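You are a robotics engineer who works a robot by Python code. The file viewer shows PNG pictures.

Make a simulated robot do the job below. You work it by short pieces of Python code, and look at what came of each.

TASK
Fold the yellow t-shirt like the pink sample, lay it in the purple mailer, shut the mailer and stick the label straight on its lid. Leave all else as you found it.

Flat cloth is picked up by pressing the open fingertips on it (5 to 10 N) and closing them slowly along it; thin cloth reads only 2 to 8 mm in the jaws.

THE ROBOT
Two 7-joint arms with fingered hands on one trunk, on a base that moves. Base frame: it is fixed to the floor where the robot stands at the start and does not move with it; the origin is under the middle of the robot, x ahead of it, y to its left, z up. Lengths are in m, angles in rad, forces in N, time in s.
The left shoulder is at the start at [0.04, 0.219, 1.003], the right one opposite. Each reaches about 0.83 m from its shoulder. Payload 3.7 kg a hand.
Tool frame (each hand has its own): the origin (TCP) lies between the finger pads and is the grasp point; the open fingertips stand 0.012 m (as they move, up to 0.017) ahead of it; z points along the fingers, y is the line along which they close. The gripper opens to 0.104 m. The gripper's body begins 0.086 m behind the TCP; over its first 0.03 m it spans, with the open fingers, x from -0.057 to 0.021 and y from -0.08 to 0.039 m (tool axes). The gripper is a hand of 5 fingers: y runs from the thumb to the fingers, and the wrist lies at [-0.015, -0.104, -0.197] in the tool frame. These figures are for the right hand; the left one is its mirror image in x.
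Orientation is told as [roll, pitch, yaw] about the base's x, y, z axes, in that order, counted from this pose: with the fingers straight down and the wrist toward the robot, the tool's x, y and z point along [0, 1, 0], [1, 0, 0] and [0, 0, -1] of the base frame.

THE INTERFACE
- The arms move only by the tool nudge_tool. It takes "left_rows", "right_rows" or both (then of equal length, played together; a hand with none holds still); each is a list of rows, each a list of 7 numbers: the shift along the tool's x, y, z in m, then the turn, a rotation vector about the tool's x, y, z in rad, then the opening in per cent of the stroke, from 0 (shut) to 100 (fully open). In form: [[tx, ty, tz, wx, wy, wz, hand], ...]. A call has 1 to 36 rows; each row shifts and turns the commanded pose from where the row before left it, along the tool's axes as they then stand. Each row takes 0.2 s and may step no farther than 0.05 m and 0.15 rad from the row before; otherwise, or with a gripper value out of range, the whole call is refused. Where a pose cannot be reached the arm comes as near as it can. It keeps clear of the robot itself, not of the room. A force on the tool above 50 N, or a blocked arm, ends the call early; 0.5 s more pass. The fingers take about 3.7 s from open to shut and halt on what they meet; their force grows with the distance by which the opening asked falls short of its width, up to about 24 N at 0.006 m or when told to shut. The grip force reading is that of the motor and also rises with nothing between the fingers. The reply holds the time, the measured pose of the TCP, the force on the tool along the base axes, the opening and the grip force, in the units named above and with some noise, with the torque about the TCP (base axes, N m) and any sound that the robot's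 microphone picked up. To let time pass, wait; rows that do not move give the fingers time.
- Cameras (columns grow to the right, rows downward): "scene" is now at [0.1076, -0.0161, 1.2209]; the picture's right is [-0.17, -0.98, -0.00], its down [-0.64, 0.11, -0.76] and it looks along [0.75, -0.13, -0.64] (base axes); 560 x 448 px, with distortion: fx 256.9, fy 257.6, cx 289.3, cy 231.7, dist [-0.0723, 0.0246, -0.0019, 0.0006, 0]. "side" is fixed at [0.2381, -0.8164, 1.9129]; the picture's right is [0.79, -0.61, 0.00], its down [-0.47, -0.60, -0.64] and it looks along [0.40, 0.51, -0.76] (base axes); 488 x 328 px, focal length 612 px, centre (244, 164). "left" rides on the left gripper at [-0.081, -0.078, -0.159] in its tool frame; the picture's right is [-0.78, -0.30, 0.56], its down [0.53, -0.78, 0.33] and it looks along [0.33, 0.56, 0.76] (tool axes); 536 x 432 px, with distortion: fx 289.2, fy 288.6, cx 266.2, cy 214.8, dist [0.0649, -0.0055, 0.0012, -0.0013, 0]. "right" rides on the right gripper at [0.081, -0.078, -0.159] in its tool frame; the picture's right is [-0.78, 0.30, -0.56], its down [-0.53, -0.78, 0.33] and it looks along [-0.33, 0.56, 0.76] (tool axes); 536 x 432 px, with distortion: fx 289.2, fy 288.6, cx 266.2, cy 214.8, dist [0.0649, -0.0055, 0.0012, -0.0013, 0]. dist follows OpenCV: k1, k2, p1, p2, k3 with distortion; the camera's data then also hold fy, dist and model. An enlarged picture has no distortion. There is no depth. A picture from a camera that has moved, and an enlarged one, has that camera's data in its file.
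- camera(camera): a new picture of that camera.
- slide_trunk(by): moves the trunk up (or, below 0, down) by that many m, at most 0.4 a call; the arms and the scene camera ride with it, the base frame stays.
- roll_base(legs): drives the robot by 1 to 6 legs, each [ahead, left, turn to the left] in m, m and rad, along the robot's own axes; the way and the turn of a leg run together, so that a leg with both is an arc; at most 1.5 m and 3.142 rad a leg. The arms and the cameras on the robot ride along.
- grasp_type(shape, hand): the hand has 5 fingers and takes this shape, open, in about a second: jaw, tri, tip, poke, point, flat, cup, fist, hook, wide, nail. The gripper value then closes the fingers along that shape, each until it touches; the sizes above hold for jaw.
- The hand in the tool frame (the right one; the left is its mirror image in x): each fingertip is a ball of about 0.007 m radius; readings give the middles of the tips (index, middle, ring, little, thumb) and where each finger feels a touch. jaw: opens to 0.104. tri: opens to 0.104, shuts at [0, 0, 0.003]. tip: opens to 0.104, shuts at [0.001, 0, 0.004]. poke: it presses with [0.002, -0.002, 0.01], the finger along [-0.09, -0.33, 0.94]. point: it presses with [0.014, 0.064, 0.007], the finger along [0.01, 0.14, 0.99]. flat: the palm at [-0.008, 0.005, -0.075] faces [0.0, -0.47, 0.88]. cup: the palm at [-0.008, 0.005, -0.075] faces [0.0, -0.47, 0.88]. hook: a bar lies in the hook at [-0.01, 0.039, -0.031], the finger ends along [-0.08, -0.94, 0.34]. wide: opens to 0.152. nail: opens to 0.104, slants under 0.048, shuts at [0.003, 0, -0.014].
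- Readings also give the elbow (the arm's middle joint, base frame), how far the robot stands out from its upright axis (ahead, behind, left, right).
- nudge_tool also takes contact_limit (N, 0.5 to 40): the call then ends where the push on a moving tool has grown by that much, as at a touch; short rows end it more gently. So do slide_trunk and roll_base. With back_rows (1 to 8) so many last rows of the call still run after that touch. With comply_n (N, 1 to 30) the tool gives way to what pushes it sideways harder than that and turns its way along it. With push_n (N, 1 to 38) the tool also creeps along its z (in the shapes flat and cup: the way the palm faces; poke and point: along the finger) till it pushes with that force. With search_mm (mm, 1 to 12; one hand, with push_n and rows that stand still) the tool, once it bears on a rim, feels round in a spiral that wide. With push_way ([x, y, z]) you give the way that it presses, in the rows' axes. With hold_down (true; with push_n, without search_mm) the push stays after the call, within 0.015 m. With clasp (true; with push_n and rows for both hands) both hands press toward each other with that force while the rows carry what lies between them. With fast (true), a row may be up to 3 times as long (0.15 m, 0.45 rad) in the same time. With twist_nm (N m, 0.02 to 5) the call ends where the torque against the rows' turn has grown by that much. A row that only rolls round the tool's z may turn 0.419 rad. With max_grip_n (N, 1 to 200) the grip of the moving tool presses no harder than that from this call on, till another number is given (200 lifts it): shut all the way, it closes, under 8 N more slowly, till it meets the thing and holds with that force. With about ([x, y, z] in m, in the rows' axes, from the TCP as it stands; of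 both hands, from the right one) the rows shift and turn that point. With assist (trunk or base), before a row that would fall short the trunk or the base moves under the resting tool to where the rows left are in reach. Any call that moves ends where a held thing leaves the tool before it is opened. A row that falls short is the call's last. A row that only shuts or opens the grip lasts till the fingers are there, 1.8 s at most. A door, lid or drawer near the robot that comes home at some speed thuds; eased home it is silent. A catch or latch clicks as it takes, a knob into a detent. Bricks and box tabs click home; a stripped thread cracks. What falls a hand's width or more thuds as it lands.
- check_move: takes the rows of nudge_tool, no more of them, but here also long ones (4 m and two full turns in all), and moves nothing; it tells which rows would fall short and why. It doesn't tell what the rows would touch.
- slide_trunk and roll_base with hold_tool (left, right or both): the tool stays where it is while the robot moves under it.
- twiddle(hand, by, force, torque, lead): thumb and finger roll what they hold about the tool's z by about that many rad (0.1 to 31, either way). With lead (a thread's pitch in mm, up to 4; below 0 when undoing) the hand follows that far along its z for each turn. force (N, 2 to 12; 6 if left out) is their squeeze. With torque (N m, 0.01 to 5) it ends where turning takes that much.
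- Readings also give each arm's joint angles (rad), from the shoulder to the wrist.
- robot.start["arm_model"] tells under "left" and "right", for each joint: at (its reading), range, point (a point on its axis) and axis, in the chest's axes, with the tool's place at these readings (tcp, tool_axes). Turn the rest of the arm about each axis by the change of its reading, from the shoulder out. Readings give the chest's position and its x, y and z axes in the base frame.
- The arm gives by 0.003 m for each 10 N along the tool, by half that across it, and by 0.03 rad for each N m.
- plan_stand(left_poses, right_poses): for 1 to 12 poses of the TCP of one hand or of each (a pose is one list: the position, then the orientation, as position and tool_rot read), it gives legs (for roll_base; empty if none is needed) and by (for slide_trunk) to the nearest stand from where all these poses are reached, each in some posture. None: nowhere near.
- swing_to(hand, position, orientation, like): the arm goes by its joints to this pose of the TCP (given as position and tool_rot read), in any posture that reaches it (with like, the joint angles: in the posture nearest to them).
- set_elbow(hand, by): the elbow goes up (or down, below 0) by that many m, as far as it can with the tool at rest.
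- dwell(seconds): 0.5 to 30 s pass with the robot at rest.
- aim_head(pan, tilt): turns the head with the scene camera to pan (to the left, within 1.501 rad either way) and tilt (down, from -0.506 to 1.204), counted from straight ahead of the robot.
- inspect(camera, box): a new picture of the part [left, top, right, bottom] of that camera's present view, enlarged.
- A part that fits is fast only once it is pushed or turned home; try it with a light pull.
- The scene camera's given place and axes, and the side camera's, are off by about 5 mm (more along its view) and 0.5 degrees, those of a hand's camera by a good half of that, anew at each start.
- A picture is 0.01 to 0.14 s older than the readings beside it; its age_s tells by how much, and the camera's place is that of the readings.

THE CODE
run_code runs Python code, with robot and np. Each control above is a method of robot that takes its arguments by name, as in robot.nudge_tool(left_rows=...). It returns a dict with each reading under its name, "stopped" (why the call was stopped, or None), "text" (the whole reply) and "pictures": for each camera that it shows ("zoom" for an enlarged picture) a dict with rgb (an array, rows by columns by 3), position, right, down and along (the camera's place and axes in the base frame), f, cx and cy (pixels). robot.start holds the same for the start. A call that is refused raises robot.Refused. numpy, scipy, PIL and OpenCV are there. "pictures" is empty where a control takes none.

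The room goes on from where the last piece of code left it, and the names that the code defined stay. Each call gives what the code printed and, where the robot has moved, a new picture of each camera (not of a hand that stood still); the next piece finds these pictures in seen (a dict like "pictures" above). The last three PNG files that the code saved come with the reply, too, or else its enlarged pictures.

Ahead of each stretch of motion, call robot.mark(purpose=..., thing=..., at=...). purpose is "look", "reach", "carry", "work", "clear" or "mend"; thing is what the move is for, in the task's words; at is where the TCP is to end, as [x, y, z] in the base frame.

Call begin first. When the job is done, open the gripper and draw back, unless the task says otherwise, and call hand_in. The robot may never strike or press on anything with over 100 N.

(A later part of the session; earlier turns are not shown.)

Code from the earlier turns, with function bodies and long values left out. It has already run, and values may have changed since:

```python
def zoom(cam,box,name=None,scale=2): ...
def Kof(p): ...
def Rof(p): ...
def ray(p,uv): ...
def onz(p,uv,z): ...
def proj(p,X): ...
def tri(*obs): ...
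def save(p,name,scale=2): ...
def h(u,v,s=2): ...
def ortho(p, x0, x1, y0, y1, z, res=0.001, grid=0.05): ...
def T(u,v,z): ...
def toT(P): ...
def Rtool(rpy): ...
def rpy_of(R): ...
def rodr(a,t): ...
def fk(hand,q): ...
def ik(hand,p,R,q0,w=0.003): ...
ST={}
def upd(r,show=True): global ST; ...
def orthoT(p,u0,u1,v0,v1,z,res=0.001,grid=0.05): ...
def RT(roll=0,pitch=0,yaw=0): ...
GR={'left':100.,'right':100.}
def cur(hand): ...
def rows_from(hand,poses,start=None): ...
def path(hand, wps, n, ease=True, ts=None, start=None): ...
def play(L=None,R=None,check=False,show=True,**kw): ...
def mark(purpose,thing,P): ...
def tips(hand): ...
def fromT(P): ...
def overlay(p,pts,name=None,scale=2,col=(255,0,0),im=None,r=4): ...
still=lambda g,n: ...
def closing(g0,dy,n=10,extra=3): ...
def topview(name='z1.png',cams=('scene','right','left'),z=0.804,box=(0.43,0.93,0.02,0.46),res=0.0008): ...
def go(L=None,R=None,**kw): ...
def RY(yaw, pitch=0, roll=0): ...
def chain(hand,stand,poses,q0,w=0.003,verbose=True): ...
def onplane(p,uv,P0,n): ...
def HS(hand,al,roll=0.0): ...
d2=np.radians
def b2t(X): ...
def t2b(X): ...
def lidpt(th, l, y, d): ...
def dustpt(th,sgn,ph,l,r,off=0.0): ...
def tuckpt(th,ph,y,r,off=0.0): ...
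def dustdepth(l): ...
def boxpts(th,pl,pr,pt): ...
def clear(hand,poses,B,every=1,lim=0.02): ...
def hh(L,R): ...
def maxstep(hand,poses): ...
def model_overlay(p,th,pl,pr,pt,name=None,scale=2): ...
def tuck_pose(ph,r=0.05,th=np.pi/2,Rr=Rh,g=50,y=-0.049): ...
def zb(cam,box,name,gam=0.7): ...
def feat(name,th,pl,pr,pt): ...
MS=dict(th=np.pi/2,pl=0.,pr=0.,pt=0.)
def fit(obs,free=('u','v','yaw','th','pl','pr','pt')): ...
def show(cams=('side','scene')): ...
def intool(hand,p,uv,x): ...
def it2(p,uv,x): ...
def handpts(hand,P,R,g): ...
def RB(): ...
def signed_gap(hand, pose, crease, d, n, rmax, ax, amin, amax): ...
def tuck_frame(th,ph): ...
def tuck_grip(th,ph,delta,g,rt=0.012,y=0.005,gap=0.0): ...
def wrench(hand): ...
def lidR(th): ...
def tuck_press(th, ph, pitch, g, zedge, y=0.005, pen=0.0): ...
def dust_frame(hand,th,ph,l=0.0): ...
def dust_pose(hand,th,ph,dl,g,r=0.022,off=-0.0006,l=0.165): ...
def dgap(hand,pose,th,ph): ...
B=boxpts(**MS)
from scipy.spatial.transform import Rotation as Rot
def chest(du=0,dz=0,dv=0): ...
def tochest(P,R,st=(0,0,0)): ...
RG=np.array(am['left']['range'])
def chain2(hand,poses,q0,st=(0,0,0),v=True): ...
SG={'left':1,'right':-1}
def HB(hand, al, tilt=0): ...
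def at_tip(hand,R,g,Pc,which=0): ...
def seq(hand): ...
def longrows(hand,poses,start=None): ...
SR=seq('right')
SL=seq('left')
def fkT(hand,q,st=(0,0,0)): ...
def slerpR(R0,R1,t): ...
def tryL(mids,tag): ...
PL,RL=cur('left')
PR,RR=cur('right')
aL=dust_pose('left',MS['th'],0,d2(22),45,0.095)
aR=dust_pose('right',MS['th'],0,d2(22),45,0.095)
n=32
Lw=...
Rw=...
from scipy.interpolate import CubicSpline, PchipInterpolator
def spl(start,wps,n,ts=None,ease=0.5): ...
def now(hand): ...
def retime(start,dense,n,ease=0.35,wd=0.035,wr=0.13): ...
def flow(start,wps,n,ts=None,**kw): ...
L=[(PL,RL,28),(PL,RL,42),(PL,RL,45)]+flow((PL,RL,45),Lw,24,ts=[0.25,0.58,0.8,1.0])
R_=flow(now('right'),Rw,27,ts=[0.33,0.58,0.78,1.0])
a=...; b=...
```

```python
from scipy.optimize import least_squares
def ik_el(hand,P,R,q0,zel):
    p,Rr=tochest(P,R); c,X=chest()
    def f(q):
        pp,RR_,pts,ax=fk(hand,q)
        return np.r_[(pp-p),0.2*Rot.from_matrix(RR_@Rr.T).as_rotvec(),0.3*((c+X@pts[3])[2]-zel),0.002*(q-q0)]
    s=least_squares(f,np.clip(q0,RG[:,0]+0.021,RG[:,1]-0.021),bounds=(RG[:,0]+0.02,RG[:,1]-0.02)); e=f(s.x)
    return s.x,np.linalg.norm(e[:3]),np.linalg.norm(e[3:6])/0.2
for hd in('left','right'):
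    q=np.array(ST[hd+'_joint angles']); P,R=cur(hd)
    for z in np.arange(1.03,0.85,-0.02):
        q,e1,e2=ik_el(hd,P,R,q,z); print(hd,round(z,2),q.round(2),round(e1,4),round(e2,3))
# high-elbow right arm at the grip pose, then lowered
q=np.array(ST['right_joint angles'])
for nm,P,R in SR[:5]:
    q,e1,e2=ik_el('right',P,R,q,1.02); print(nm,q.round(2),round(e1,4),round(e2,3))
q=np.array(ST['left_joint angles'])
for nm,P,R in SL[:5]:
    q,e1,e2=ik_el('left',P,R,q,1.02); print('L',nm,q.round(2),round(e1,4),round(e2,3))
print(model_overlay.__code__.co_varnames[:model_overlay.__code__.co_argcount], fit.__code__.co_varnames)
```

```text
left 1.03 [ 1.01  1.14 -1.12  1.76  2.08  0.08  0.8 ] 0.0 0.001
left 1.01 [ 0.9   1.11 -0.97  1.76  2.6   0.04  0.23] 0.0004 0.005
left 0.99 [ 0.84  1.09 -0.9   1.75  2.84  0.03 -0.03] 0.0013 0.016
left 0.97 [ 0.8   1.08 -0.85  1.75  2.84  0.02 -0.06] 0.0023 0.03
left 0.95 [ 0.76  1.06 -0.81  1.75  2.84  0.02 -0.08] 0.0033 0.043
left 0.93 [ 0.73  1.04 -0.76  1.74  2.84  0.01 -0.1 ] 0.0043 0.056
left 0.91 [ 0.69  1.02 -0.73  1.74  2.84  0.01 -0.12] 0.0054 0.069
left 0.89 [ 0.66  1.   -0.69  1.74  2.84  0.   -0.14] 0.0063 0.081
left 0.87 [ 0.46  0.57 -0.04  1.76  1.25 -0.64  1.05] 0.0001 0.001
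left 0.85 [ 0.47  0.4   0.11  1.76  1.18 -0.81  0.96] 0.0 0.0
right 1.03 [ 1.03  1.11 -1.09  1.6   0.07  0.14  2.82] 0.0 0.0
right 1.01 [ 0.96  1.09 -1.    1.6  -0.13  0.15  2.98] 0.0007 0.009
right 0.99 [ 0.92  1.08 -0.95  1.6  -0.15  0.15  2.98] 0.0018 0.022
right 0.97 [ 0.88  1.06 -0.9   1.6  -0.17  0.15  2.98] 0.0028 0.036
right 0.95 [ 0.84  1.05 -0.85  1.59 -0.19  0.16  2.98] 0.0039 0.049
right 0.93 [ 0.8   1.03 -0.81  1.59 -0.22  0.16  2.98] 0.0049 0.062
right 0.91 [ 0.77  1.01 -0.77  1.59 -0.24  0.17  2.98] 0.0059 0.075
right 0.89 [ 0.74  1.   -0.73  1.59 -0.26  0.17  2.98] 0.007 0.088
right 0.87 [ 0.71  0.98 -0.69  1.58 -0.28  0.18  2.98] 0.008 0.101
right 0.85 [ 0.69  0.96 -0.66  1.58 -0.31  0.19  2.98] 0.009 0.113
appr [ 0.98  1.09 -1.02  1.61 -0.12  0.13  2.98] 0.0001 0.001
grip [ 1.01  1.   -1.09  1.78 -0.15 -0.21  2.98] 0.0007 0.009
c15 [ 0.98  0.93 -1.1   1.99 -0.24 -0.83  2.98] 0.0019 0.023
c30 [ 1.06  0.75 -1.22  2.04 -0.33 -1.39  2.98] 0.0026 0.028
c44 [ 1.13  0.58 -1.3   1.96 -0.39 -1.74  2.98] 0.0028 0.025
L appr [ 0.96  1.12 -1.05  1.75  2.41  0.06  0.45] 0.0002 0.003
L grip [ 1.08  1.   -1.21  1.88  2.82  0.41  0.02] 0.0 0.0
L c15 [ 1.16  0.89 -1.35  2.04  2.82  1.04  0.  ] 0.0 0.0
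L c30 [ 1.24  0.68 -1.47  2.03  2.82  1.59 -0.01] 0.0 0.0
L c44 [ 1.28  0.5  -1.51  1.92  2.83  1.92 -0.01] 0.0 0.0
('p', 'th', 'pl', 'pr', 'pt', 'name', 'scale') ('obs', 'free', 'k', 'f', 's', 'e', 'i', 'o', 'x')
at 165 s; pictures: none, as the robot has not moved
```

```python
TG={}
for hd in('left','right'):
    q0=np.array(ST[hd+'_joint angles']); P,R=cur(hd)
    for zel in (0.90,0.88):
        qb,e1,e2=ik_el(hd,P,R,np.array([0.55,0.6,-0.1,1.7,1.3,-0.6,1.05]),zel)
        ps=[]; dev=[]
        for t in np.linspace(0,1,11):
            Pp,Rp,pts=fkT(hd,q0+(qb-q0)*t); ps.append((Pp,Rp,45)); dev.append(RB().T@(Pp-P))
        dev=np.array(dev); print(hd,zel,qb.round(2),round(e1,4),'elbow',pts[3].round(2),'dev mid',dev[3].round(3),dev[5].round(3),dev[7].round(3))
        clear(hd,ps,B,lim=0.02); TG[hd,zel]=qb
    print(hd); chain2(hd,seq(hd),TG[hd,0.90])
```

```text
left 0.9 [ 0.49  0.73 -0.21  1.76  1.3  -0.47  1.15] 0.0 elbow [0.28 0.2  0.9 ] dev mid [-0.01  -0.044  0.017] [-0.012 -0.053  0.023] [-0.009 -0.044  0.021]
left 2  Lflap:0.0127(index tip)
left 3  Lflap:0.0098(little tip)
left 4  Lflap:0.0075(little tip)
left 5  Lflap:0.0075(little tip)
left 6  Lflap:0.0082(little tip)
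left 7  Lflap:0.0110(little tip)
left 8  Lflap:0.0138(index tip)
left 0.88 [ 0.47  0.63 -0.1   1.76  1.27 -0.58  1.09] 0.0 elbow [0.29 0.18 0.88] dev mid [-0.012 -0.056  0.024] [-0.015 -0.067  0.032] [-0.011 -0.056  0.03 ]
left 1  Lflap:0.0187(index tip)
left 2  Lflap:0.0110(index tip)
left 3  Lflap:0.0075(little tip)
left 4  Lflap:0.0064(index tip)
left 5  Lflap:0.0067(little tip)
left 6  Lflap:0.0078(little tip)
left 7  Lflap:0.0096(little tip)
left 8  Lflap:0.0138(middle tip)
left
  appr     [ 0.5   0.72 -0.22  1.75  1.28 -0.47  1.17] err 0.0000 0.000 elbow [0.28 0.2  0.9 ]
  grip     [ 0.47  0.39 -0.14  1.88  0.72 -0.65  1.41] err 0.0000 0.001 elbow [0.3  0.11 0.85]
  c15      [ 0.37 -0.03 -0.04  2.04  0.03 -0.8   1.53] err 0.0000 0.000 elbow [ 0.28 -0.02  0.81]
  c30      [ 0.32 -0.37 -0.08  2.03 -0.64 -0.73  1.71] err 0.0000 0.000 elbow [ 0.26 -0.13  0.83]
  c44      [ 0.34 -0.37 -0.24  1.92 -1.18 -0.9   2.16] err 0.0000 0.000 elbow [ 0.27 -0.13  0.83]
  p60      [ 0.24 -0.21 -0.34  2.17 -0.78 -0.98  1.93] err 0.0000 0.000 elbow [ 0.24 -0.08  0.81]
  p97      [ 0.29  0.07 -0.31  2.32 -0.18 -1.11  1.76] err 0.0000 0.000 elbow [0.26 0.01 0.8 ]
  l75      [ 0.31  0.42 -0.15  2.39  0.51 -1.16  1.59] err 0.0000 0.000 elbow [0.26 0.12 0.83]
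  l55      [ 0.27  0.64 -0.02  2.33  1.08 -1.18  1.19] err 0.0000 0.000 elbow [0.24 0.18 0.86]
  l40      [ 0.21  0.71 -0.02  2.27  1.25 -1.19  0.93] err 0.0000 0.000 elbow [0.22 0.2  0.87]
  l24      [ 0.13  0.73 -0.05  2.23  1.27 -1.16  0.74] err 0.0000 0.000 elbow [0.2  0.2  0.87]
right 0.9 [ 0.55  0.67 -0.14  1.6   1.56 -0.61  0.85] 0.0 elbow [ 0.29 -0.64  0.9 ] dev mid [ 0.032 -0.01   0.031] [ 0.042 -0.016  0.024] [ 0.037 -0.012  0.009]
right 1  Rflap:0.0147(thumb tip)
right 2  Rflap:0.0119(thumb tip)
right 3  Rflap:0.0171(thumb tip)
right 7  Rflap:0.0193(thumb tip)
right 8  Rflap:0.0138(thumb tip)
right 9  Rflap:0.0141(thumb tip)
right 0.88 [ 0.54  0.55  0.    1.6   1.44 -0.74  0.83] 0.0 elbow [ 0.3  -0.61  0.88] dev mid [ 0.038 -0.006  0.042] [ 0.049 -0.012  0.036] [ 0.043 -0.009  0.018]
right 1  Rflap:0.0108(thumb tip)
right 2  Rflap:0.0111(thumb tip)
right 7  Rflap:0.0196(thumb tip)
right 8  Rflap:0.0121(thumb tip)
right 9  Rflap:0.0112(thumb tip)
right
  appr     [ 0.55  0.67 -0.14  1.61  1.55 -0.6   0.85] err 0.0000 0.000 elbow [ 0.3  -0.64  0.9 ]
  grip     [ 0.51  0.42 -0.1   1.78  0.97 -0.66  1.2 ] err 0.0000 0.001 elbow [ 0.31 -0.57  0.86]
  c15      [ 0.41  0.    0.04  1.99  0.25 -0.8   1.38] err 0.0000 0.000 elbow [ 0.29 -0.45  0.82]
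  c30      [ 0.36 -0.37  0.05  2.03 -0.38 -0.71  1.49] err 0.0000 0.000 elbow [ 0.27 -0.33  0.83]
  c44      [ 0.35 -0.37 -0.13  1.95 -1.   -0.8   2.01] err 0.0000 0.001 elbow [ 0.27 -0.33  0.83]
  p60      [ 0.25 -0.17 -0.23  2.19 -0.56 -0.94  1.82] err 0.0000 0.000 elbow [ 0.24 -0.39  0.8 ]
  p97      [ 0.3   0.14 -0.19  2.3   0.04 -1.06  1.69] err 0.0000 0.000 elbow [ 0.26 -0.49  0.81]
  l75      [ 0.3   0.48 -0.04  2.31  0.74 -1.1   1.46] err 0.0000 0.000 elbow [ 0.25 -0.59  0.84]
  l55      [ 0.26  0.65  0.08  2.22  1.26 -1.21  1.  ] err 0.0000 0.000 elbow [ 0.23 -0.64  0.86]
  l40      [ 0.22  0.7   0.08  2.15  1.4  -1.27  0.74] err 0.0000 0.000 elbow [ 0.22 -0.65  0.87]
  l24      [ 0.15  0.7   0.05  2.11  1.41 -1.27  0.56] err 0.0000 0.000 elbow [ 0.2  -0.65  0.87]
at 165 s; pictures: none, as the robot has not moved
```

```python
hd='left'; q0=np.array(ST[hd+'_joint angles']); P,R=cur(hd)
for zel in (0.97,0.95,0.93):
    qb,e1,e2=ik_el(hd,P,R,np.array([0.65,0.9,-0.5,1.76,1.3,-0.25,1.3]),zel)
    ps=[]; dev=[]
    for t in np.linspace(0,1,11):
        Pp,Rp,pts=fkT(hd,q0+(qb-q0)*t); ps.append((Pp,Rp,45)); dev.append(RB().T@(Pp-P))
    dev=np.array(dev); print(hd,zel,qb.round(2),round(e1,4),'elbow',pts[3].round(2),'dev mid',dev[5].round(3))
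    clear(hd,ps,B,every=5,lim=0.025); TG[hd,zel]=qb
# model check against the pictures
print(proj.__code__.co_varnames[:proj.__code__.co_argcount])
def p2(pic,Pt):
    return np.array(proj(pic,fromT(Pt)))
try:
    for nm,Pt in [('FLt',b2t(np.array([-0.222,0.148,-0.003]))),('FRt',b2t(np.array([-0.222,-0.148,-0.003]))),('Ltip',dustpt(MS['th'],1,0,0.185,0.063)),('Rtip',dustpt(MS['th'],-1,0,0.185,0.063))]:
        print(nm,(2*p2(a,Pt)).round(0),(2*p2(b,Pt)).round(0))
except Exception as e: print('err',e)
```

```text
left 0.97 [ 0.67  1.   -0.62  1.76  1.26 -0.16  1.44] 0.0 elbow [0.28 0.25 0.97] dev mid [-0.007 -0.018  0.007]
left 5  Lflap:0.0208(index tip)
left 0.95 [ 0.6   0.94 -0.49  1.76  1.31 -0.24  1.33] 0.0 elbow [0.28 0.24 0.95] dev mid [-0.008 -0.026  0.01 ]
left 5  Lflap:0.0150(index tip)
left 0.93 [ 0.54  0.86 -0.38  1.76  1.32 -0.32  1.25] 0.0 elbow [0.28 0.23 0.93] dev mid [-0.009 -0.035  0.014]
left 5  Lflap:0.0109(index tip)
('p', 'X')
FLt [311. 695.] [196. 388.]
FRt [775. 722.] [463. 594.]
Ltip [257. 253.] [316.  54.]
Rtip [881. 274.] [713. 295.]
at 165 s; pictures: none, as the robot has not moved
```

```python
P,R=cur('left')
qb,e1,e2=ik_el('left',P,R,np.array([0.65,0.9,-0.5,1.76,1.3,-0.25,1.3]),0.96)
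gL=dust_pose('left',MS['th'],0,d2(27),22,0.024); gR=dust_pose('right',MS['th'],0,d2(27),22,0.024)
mark('reach','side flaps of the purple mailer',gL[0])
r=robot.swing_to(hand='left',position=ST['left_position'],orientation=ST['left_tool_rot'],like=qb.tolist()); upd(r)
print(r['stopped'],ST['left_joint angles'],t2b(cur('left')[0]))
def appr(hd):
    out=[]
    for s in np.linspace(0,1,11)[1:]:
        e=0.5*s+0.5*(0.5-0.5*np.cos(np.pi*s))
        out.append(dust_pose(hd,MS['th'],0,d2(22+5*e),45-23*s**1.3,0.095-0.071*e))
    return out
L=appr('left'); R_=appr('right')
for i in range(10): print(i,dgap('left',L[i],MS['th'],0))
def crease(hd,ph0,ph1,n):
    out=[]
    for s in np.linspace(0,1,n+1)[1:]:
        ph=ph0+(ph1-ph0)*s; k=min(1,ph/12)
        out.append(dust_pose(hd,MS['th'],d2(ph),d2(27+9*k),22-8*k,0.024))
    return out
CL=crease('left',0,44,16); CR=crease('right',0,44,16)
print(maxstep('left',L+CL),maxstep('right',R_+CR)); hh(L+CL,R_+CR)
for i in (0,1,2,3,4,8,15): print('c',i,dgap('left',CL[i],MS['th'],d2(44*(i+1)/16)))
r=robot.check_move(left_rows=rows_from('left',L+CL),right_rows=rows_from('right',R_+CR)); print(r['text'][:300])
```

```text
t=167.1 stopped=None
 left T=[ 0.713 -0.011  1.043] rot=[-1.588 -0.042  0.585] F=[0.2, 0.4, -0.1] w=0.0452 g=0.0
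 right T=[ 0.727 -0.471  1.044] rot=[ 1.583 -0.04  -0.183] F=[0.1, 0.5, 0.0] w=0.0465 g=0.0
None [0.782, 1.07, -0.796, 1.761, 0.951, -0.075, 1.831] [-0.01   0.23   0.164]
0 {'thumb': (0.0224, np.str_('thumb tip')), 'fingers': (0.0368, np.str_('middle tip')), 'palm': (0.1021, np.str_('palm'))}
1 {'thumb': (0.0195, np.str_('thumb tip')), 'fingers': (0.0316, np.str_('middle tip')), 'palm': (0.0961, np.str_('palm'))}
2 {'thumb': (0.0175, np.str_('thumb tip')), 'fingers': (0.0256, np.str_('middle tip')), 'palm': (0.0887, np.str_('palm'))}
3 {'thumb': (0.0163, np.str_('thumb tip')), 'fingers': (0.02, np.str_('middle tip')), 'palm': (0.0804, np.str_('palm'))}
4 {'thumb': (0.015, np.str_('thumb tip')), 'fingers': (0.0152, np.str_('ring tip')), 'palm': (0.0717, np.str_('palm'))}
5 {'thumb': (0.0137, np.str_('thumb tip')), 'fingers': (0.0099, np.str_('little tip')), 'palm': (0.063, np.str_('palm'))}
6 {'thumb': (0.0123, np.str_('thumb tip')), 'fingers': (0.0063, np.str_('little tip')), 'palm': (0.0551, np.str_('palm'))}
7 {'thumb': (0.0109, np.str_('thumb tip')), 'fingers': (0.0048, np.str_('little tip')), 'palm': (0.0483, np.str_('palm'))}
8 {'thumb': (0.0095, np.str_('thumb tip')), 'fingers': (0.0034, np.str_('little tip')), 'palm': (0.0429, np.str_('palm'))}
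9 {'thumb': (0.0081, np.str_('thumb tip')), 'fingers': (0.0019, np.str_('little tip')), 'palm': (0.0391, np.str_('palm'))}
(np.float64(0.009), np.float64(0.084)) (np.float64(0.009), np.float64(0.084))
hand-hand (np.float64(0.048), 'wrist', 'wrist')
c 0 {'thumb': (0.0068, np.str_('thumb tip')), 'fingers': (0.0001, np.str_('little mid')), 'palm': (0.0398, np.str_('palm'))}
c 1 {'thumb': (0.0056, np.str_('thumb tip')), 'fingers': (-0.0021, np.str_('little mid')), 'palm': (0.0406, np.str_('palm'))}
c 2 {'thumb': (0.0043, np.str_('thumb tip')), 'fingers': (-0.0043, np.str_('little mid')), 'palm': (0.0415, np.str_('palm'))}
c 3 {'thumb': (0.0031, np.str_('thumb tip')), 'fingers': (-0.0065, np.str_('little mid')), 'palm': (0.0424, np.str_('palm'))}
c 4 {'thumb': (0.0027, np.str_('thumb tip')), 'fingers': (-0.0073, np.str_('little mid')), 'palm': (0.0428, np.str_('palm'))}
c 8 {'thumb': (0.0027, np.str_('thumb tip')), 'fingers': (-0.0073, np.str_('little mid')), 'palm': (0.0428, np.str_('palm'))}
c 15 {'thumb': (0.0027, np.str_('thumb tip')), 'fingers': (-0.0073, np.str_('little mid')), 'palm': (0.0428, np.str_('palm'))}
every row is in reach
left fingertips at the last pose, as now bent (base frame): [[0.708, 0.065, 1.049], [0.709, 0.066, 1.032], [0.705, 0.067, 1.015], [0.694, 0.068, 1.0], [0.709, 0.004, 1.043]]
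right fingertips at the last pose, as now bent (base frame): [[0.78, -0.288, 1.05], [0.781, -0.289, 1.03
at 167 s; pictures: scene, side
```

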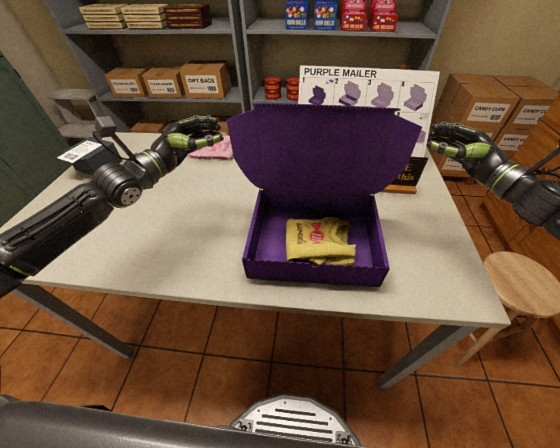

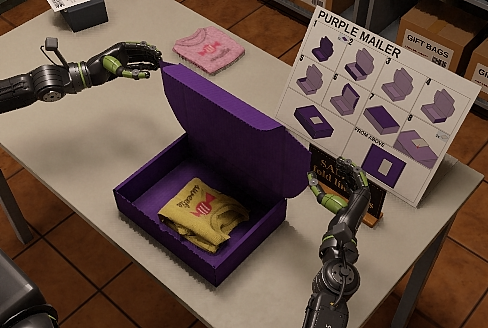

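```python
def fgaps(hand,pose,th,ph):
    pts,rad,nm=handpts(hand,*pose); nm=np.array(nm); s=SG[hand]
    o=dustpt(th,s,ph,0,0); er=(dustpt(th,s,ph,0,1)-o); el=(dustpt(th,s,ph,1,0)-o); en=(dustpt(th,s,ph,0,0,1)-o)
    r=(pts-o)@er; nn=(pts-o)@en; l=(pts-o)@el; out={}
    for f in ('index','middle','ring','little','thumb'):
        m=np.array([x.startswith(f) for x in nm]); sg=-1 if f=='thumb' else 1
        dr=np.maximum(r[m]-0.063,0); d=np.where(dr>0,np.hypot(dr,nn[m])*np.where((sg*nn[m]<0)&(dr<0.01),-1,1),sg*nn[m])-rad[m]-0.0015
        i=np.argmin(d); out[f]=(round(float(d[i])*1000,1),round(float(r[m][i]),3),round(float(l[m][i]),3))
    return out
def dpose(hd,ph,dl,g,r,roll,th=None,off=-0.0006,l=0.165):
    th=MS['th'] if th is None else th
    P,R,g=dust_pose(hd,th,d2(ph),d2(dl),g,r,off,l); s=SG[hd]
    o=dustpt(th,s,d2(ph),0,0); er=(dustpt(th,s,d2(ph),0,1)-o)
    return (P,Rot.from_rotvec(er*s*d2(roll)).as_matrix()@R,g)
for roll in (0,6,10,-6):
    print(roll,fgaps('left',dpose('left',20,36,14,0.024,roll),MS['th'],d2(20)))
print(fgaps('right',dpose('right',20,36,14,0.024,6),MS['th'],d2(20)))
```

```text
0 {'index': (-2.8, 0.065, 0.173), 'middle': (-2.8, 0.065, 0.155), 'ring': (-3.7, 0.064, 0.137), 'little': (-7.3, 0.063, 0.122), 'thumb': (2.7, 0.013, 0.165)}
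6 {'index': (-2.0, 0.065, 0.173), 'middle': (-3.8, 0.065, 0.155), 'ring': (-6.5, 0.064, 0.136), 'little': (-19.3, 0.072, 0.121), 'thumb': (2.6, 0.013, 0.166)}
10 {'index': (-1.5, 0.065, 0.172), 'middle': (-4.5, 0.065, 0.154), 'ring': (-17.7, 0.071, 0.137), 'little': (-20.9, 0.072, 0.122), 'thumb': (2.5, 0.013, 0.167)}
-6 {'index': (-3.7, 0.065, 0.174), 'middle': (-1.9, 0.065, 0.156), 'ring': (-0.9, 0.064, 0.138), 'little': (-2.8, 0.063, 0.122), 'thumb': (2.6, 0.013, 0.164)}
{'index': (-2.0, 0.065, 0.173), 'middle': (-3.8, 0.065, 0.155), 'ring': (-6.5, 0.064, 0.136), 'little': (-19.3, 0.072, 0.121), 'thumb': (2.6, 0.013, 0.166)}
at 167 s; pictures: none, as the robot has not moved
```

```python
def appr(hd):
    out=[]
    for s in np.linspace(0,1,11)[1:]:
        e=0.5*s+0.5*(0.5-0.5*np.cos(np.pi*s))
        out.append(dpose(hd,0,22+5*e,45-23*s**1.3,0.095-0.071*e,-7*e))
    return out
def crease(hd,ph0,ph1,n):
    out=[]
    for s in np.linspace(0,1,n+1)[1:]:
        ph=ph0+(ph1-ph0)*s; k=min(1,ph/12)
        out.append(dpose(hd,ph,27+9*k,22-8*k,0.024,-7))
    return out
L=appr('left'); R_=appr('right')
r=go(L,R_)
def rep():
    for hd in('left','right'):
        print(hd,'q',np.round(ST[hd+'_joint angles'],2),'box',t2b(cur(hd)[0]).round(4),'w',wrench(hd),'touch',ST.get(hd+'_touch'))
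rep()
a=zb('scene',[150,55,490,310],'a.png'); b=zb('side',[120,40,330,290],'b.png')
```

```text
t=170.3 stopped=None
 left T=[ 0.717 -0.08   1.044] rot=[-1.646 -0.148  0.679] F=[0.4, 0.2, -0.4] w=0.0224 g=0.0
 right T=[ 0.726 -0.398  1.043] rot=[ 1.648 -0.145 -0.279] F=[0.1, 0.6, -0.1] w=0.0234 g=0.0
  | left joints allow a turn about the tool's z of: [6.283, -2.618] | right joints allow a turn about the tool's z of: [3.142, -2.269]
left q [ 0.51  0.62 -0.39  1.84  0.49 -0.33  1.8 ] box [-0.008  0.16   0.165] w (array([ 0.43,  0.12, -0.4 ]), array([-0.041, -0.053, -0.05 ])) touch None
right q [ 0.71  0.85 -0.7   1.75  0.02 -0.13  2.53] box [-0.007 -0.158  0.164] w (array([ 0.22,  0.57, -0.1 ]), array([ 0.027, -0.016, -0.05 ])) touch None
at 170 s; pictures: scene, right, left, side, a.png, b.png
```

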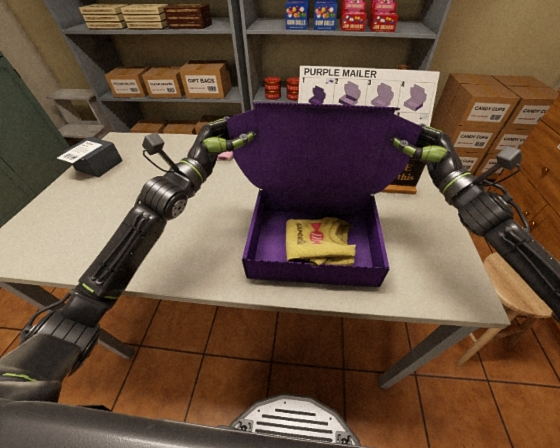

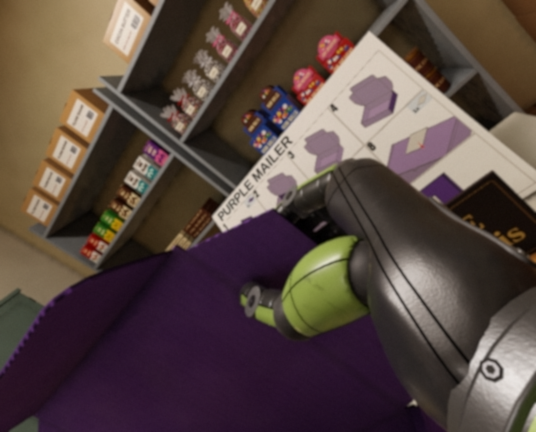

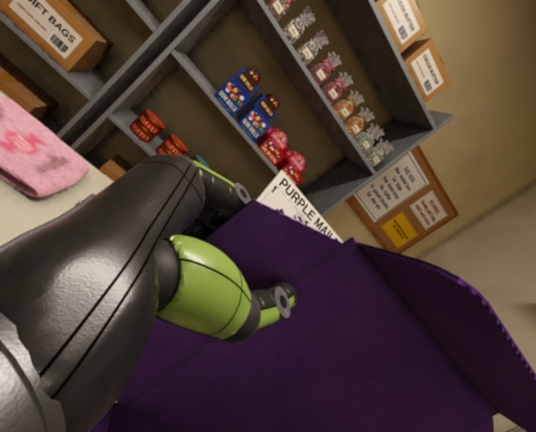

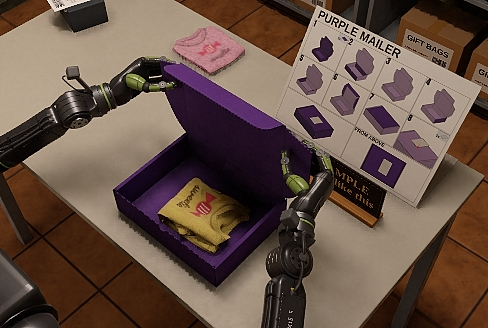

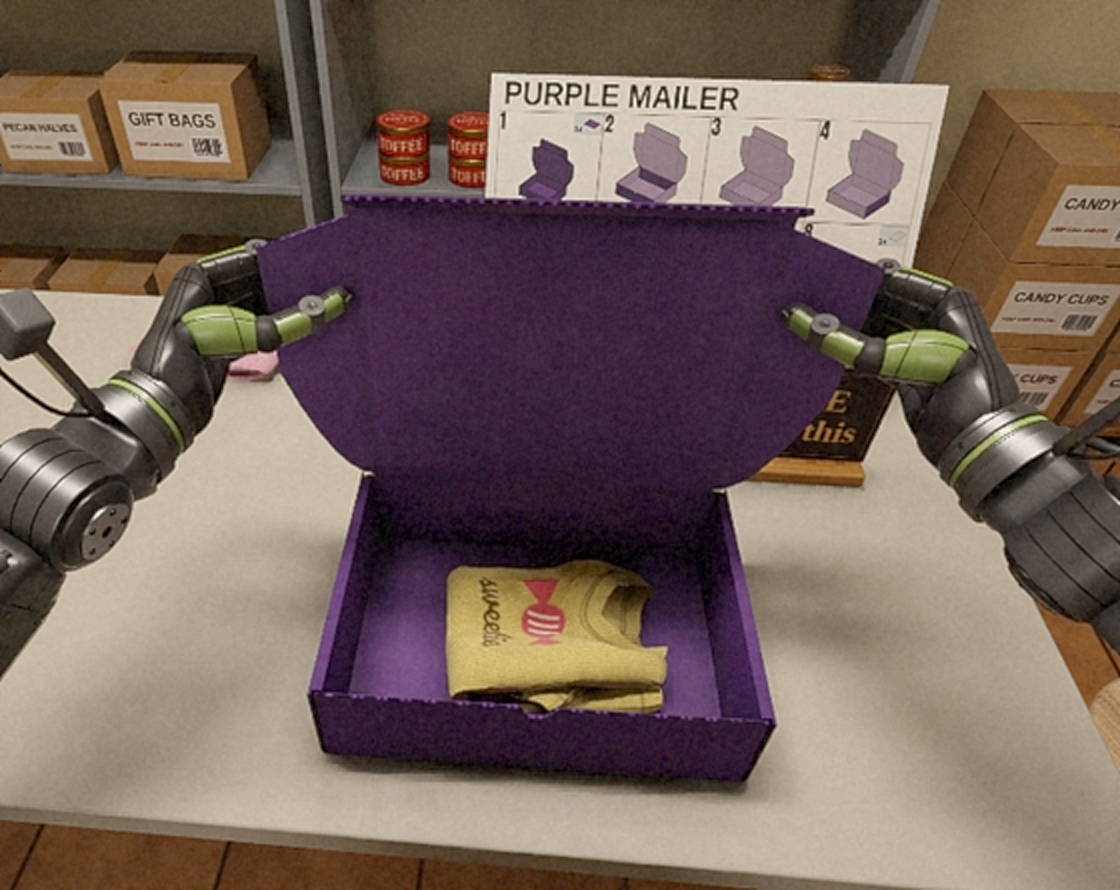

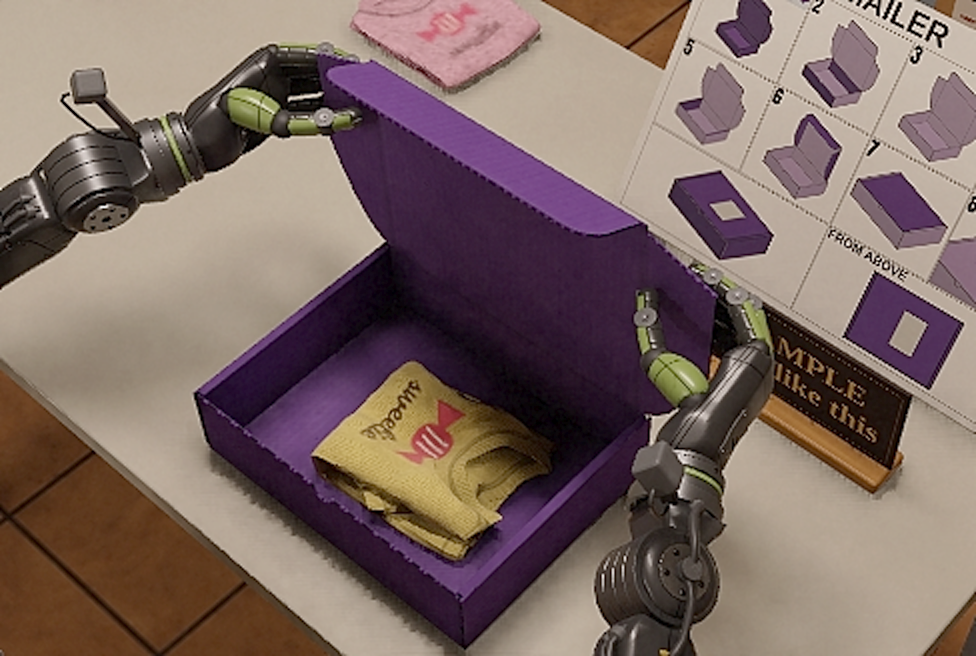

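```python
L=crease('left',0,24,11); R_=crease('right',0,24,11)
mark('work','side flaps of the purple mailer',R_[-1][0])
r=go(L,R_)
rep()
a=zb('scene',[150,55,490,310],'a.png'); b=zb('side',[120,40,330,290],'b.png')
```

```text
t=172.9 stopped=None
 left T=[ 0.707 -0.082  1.043] rot=[-1.681 -0.128  1.253] F=[0.0, 3.0, -0.1] w=0.0155 g=1.9
 right T=[ 0.714 -0.399  1.044] rot=[ 1.682 -0.126 -0.852] F=[0.9, -1.6, 0.7] w=0.0129 g=0.7
  | left_touch: [[-0.0093, 0.0257, -0.0346], -, -, [0.0473, 0.0193, -0.0378], [0.0014, -0.0075, 0.0056]] | right_touch: [[0.0094, 0.0239, -0.0293], -, -, [-0.046, 0.0172, -0.0333], [-0.0015, -0.0086, 0.0068]] | left joints allow a turn about the tool's z of: [0.698, -0.873] | right joints allow a turn about the tool's z of: [2.269, -4.189]
left q [ 0.33  0.02 -0.24  2.01 -0.6  -0.71  2.05] box [-0.018  0.159  0.164] w (array([ 0.6 ,  2.94, -0.1 ]), array([ 0.072, -0.096, -0.19 ])) touch [[-0.0093, 0.0257, -0.0346], None, None, [0.0473, 0.0193, -0.0378], [0.0014, -0.0075, 0.0056]]
right q [ 0.45  0.4  -0.45  1.99 -0.55 -0.83  2.44] box [-0.018 -0.159  0.165] w (array([ 0.56, -1.75,  0.7 ]), array([-0.01 ,  0.002,  0.03 ])) touch [[0.0094, 0.0239, -0.0293], None, None, [-0.046, 0.0172, -0.0333], [-0.0015, -0.0086, 0.0068]]
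at 173 s; pictures: scene, right, left, side, a.png, b.png
```

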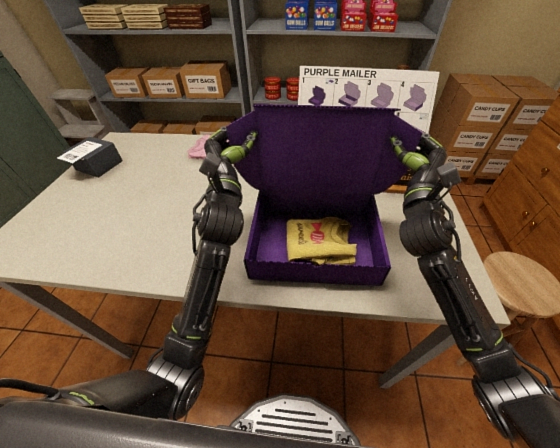

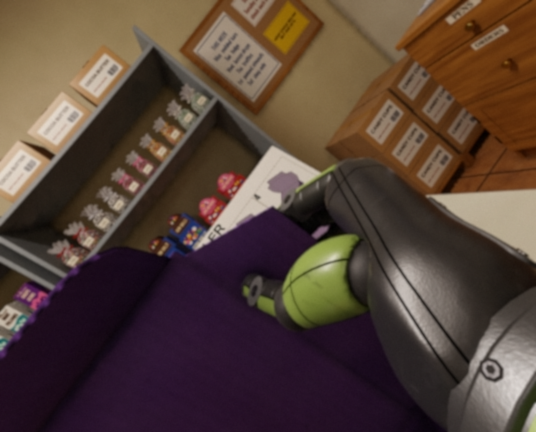

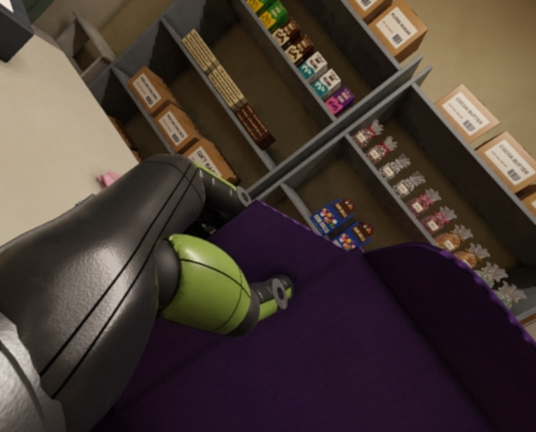

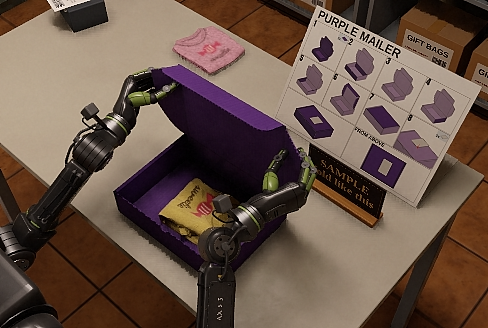

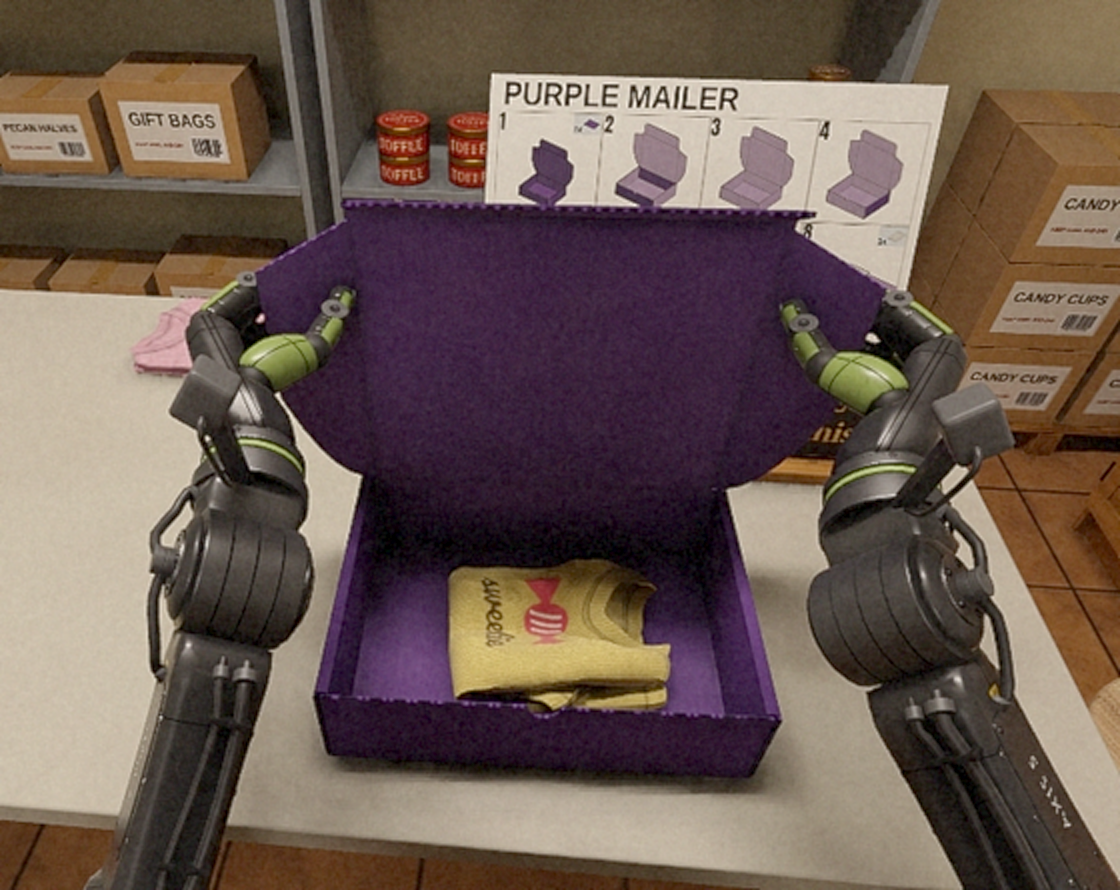

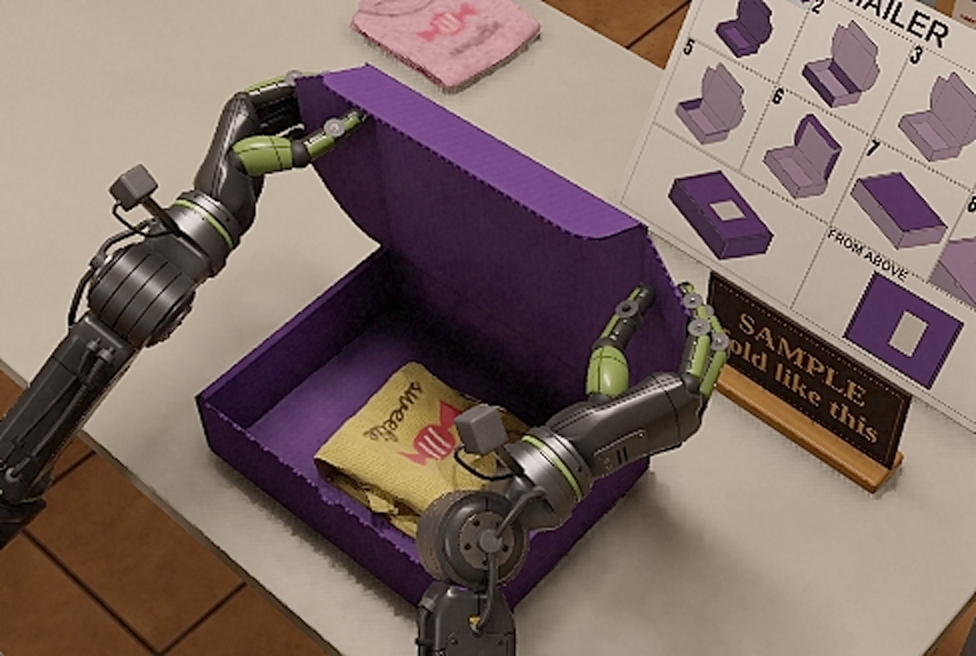

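```python
L=crease('left',24,45,7); R_=crease('right',24,45,7)
hh(L,R_)
mark('work','side flaps of the purple mailer',R_[-1][0])
r=go(L,R_)
rep()
a=zb('scene',[150,55,490,310],'a.png'); b=zb('side',[120,40,330,290],'b.png')
```

```text
hand-hand (np.float64(0.045), 'wrist', 'wrist')
t=174.8 stopped=None
 left T=[ 0.7   -0.088  1.043] rot=[-1.684 -0.103  1.62 ] F=[-0.5, 3.8, 0.0] w=0.0132 g=1.9
 right T=[ 0.707 -0.392  1.044] rot=[ 1.681 -0.1   -1.219] F=[0.7, -1.7, 0.4] w=0.0125 g=1.5
  | left_touch: [[-0.0084, 0.0253, -0.034], -, -, [0.0467, 0.0209, -0.0387], [0.0003, -0.0046, 0.0064]] | right_touch: [[0.0092, 0.0237, -0.03], -, -, -, [-0.0012, -0.0059, 0.0063]] | left joints allow a turn about the tool's z of: [6.283, 0.0] | right joints allow a turn about the tool's z of: [1.222, -6.283]
left q [ 0.39 -0.11 -0.42  1.89 -1.22 -1.05  2.38] box [-0.025  0.153  0.164] w (array([0.27, 3.82, 0.  ]), array([ 0.086, -0.028, -0.2  ])) touch [[-0.0084, 0.0253, -0.034], None, None, [0.0467, 0.0209, -0.0387], [0.0003, -0.0046, 0.0064]]
right q [ 0.51  0.17 -0.57  1.92 -0.98 -1.21  2.49] box [-0.025 -0.151  0.165] w (array([ 0.35, -1.81,  0.4 ]), array([ 0.031,  0.004, -0.01 ])) touch [[0.0092, 0.0237, -0.03], None, None, None, [-0.0012, -0.0059, 0.0063]]
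at 175 s; pictures: scene, right, left, side, a.png, b.png
```

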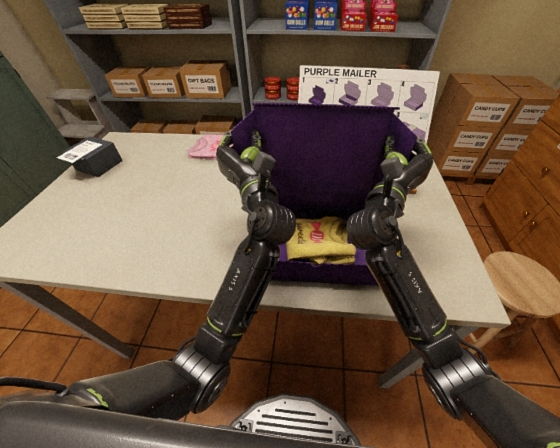

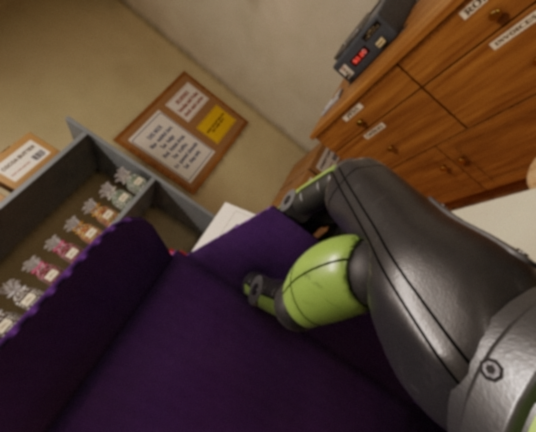

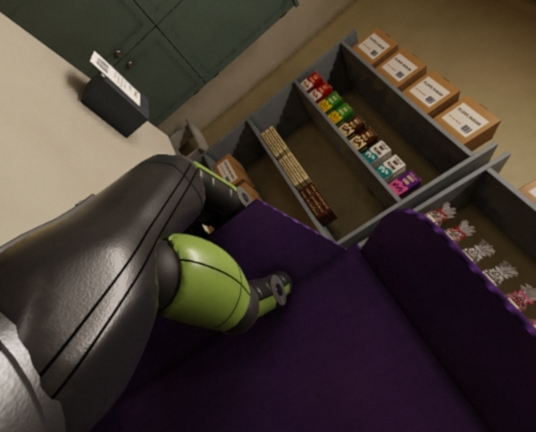

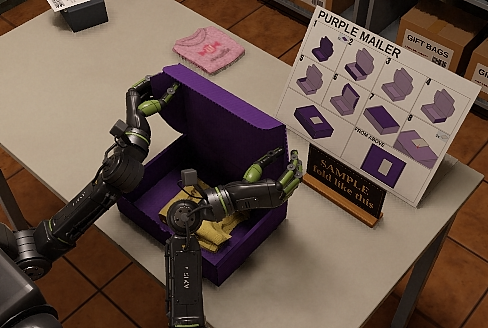

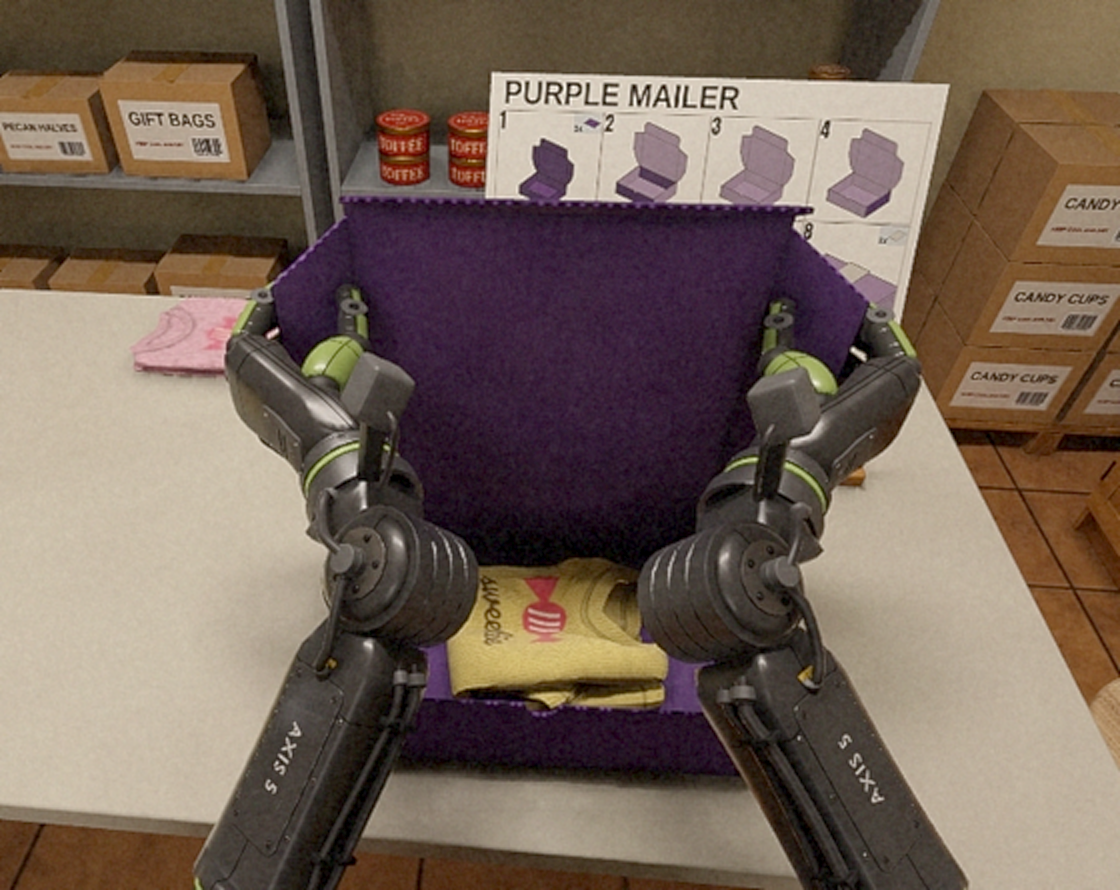

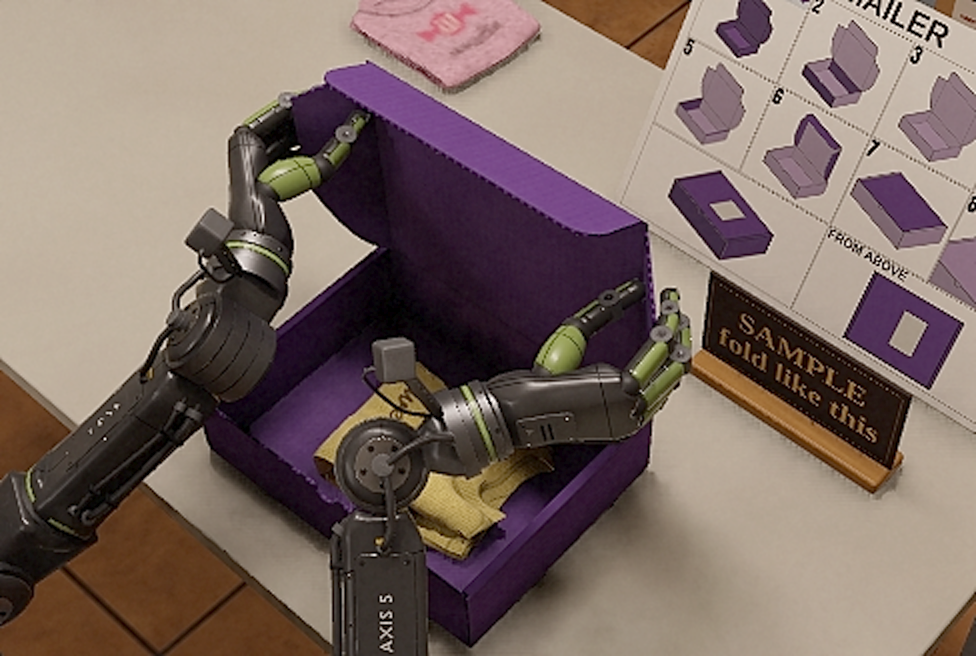

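```python
def opn(hd,n=13):
    P,R=cur(hd); out=[]
    R1=dpose(hd,42,36,14,0.024,-3)[1]
    for s in np.linspace(0,1,n+1)[1:]:
        out.append((P+RB()@np.array([0.009*s,-SG[hd]*0.002*s,0]),slerpR(R,R1,s),14+(82-14)*s))
    return out
L=opn('left'); R_=opn('right'); hh(L,R_)
for ph in (24,28,32): print(ph,fgaps('left',L[-1],MS['th'],d2(ph)))
print([t2b(L[-1][0]+L[-1][1]@np.array(t)) for t in ([-0.006,0.05,0.004],[0,-0.051,0.003])])
r=go(L,R_)
rep()
a=zb('scene',[150,55,490,310],'a.png'); b=zb('side',[120,40,330,290],'b.png')
```

```text
hand-hand (np.float64(0.046), 'wrist', 'wrist')
24 {'index': (4.6, 0.075, 0.174), 'middle': (5.3, 0.077, 0.156), 'ring': (6.4, 0.077, 0.138), 'little': (8.0, 0.073, 0.124), 'thumb': (20.6, -0.025, 0.163)}
28 {'index': (6.8, 0.078, 0.175), 'middle': (7.5, 0.078, 0.156), 'ring': (8.5, 0.078, 0.138), 'little': (10.7, 0.08, 0.123), 'thumb': (22.3, -0.023, 0.163)}
32 {'index': (8.2, 0.081, 0.175), 'middle': (8.5, 0.082, 0.156), 'ring': (10.0, 0.083, 0.137), 'little': (13.0, 0.082, 0.122), 'thumb': (23.9, -0.021, 0.163)}
[array([-0.002,  0.198,  0.173]), array([-0.023,  0.1  ,  0.162])]
t=177.9 stopped=None
 left T=[ 0.709 -0.091  1.043] rot=[-1.642 -0.051  1.567] F=[-0.4, 2.3, -0.4] w=0.0851 g=0.0
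 right T=[ 0.717 -0.389  1.043] rot=[ 1.648 -0.051 -1.162] F=[0.5, -1.4, 0.1] w=0.0855 g=0.0
  | left_touch: [-, -, -, [0.0433, 0.0338, -0.0356], -] | right_touch: [-, -, -, [-0.0436, 0.0397, -0.0302], -] | left joints allow a turn about the tool's z of: [6.283, -0.873] | right joints allow a turn about the tool's z of: [1.396, -6.283]
left q [ 0.54  0.1  -0.6   1.9  -0.97 -1.29  2.46] box [-0.016  0.15   0.164] w (array([ 0.07,  2.33, -0.4 ]), array([ 0.11 , -0.012, -0.08 ])) touch [None, None, None, [0.0433, 0.0338, -0.0356], None]
right q [ 0.54  0.19 -0.57  1.92 -0.86 -1.22  2.48] box [-0.015 -0.149  0.164] w (array([ 0.21, -1.47,  0.1 ]), array([-0.065,  0.034, -0.12 ])) touch [None, None, None, [-0.0436, 0.0397, -0.0302], None]
at 178 s; pictures: scene, right, left, side, a.png, b.png
```

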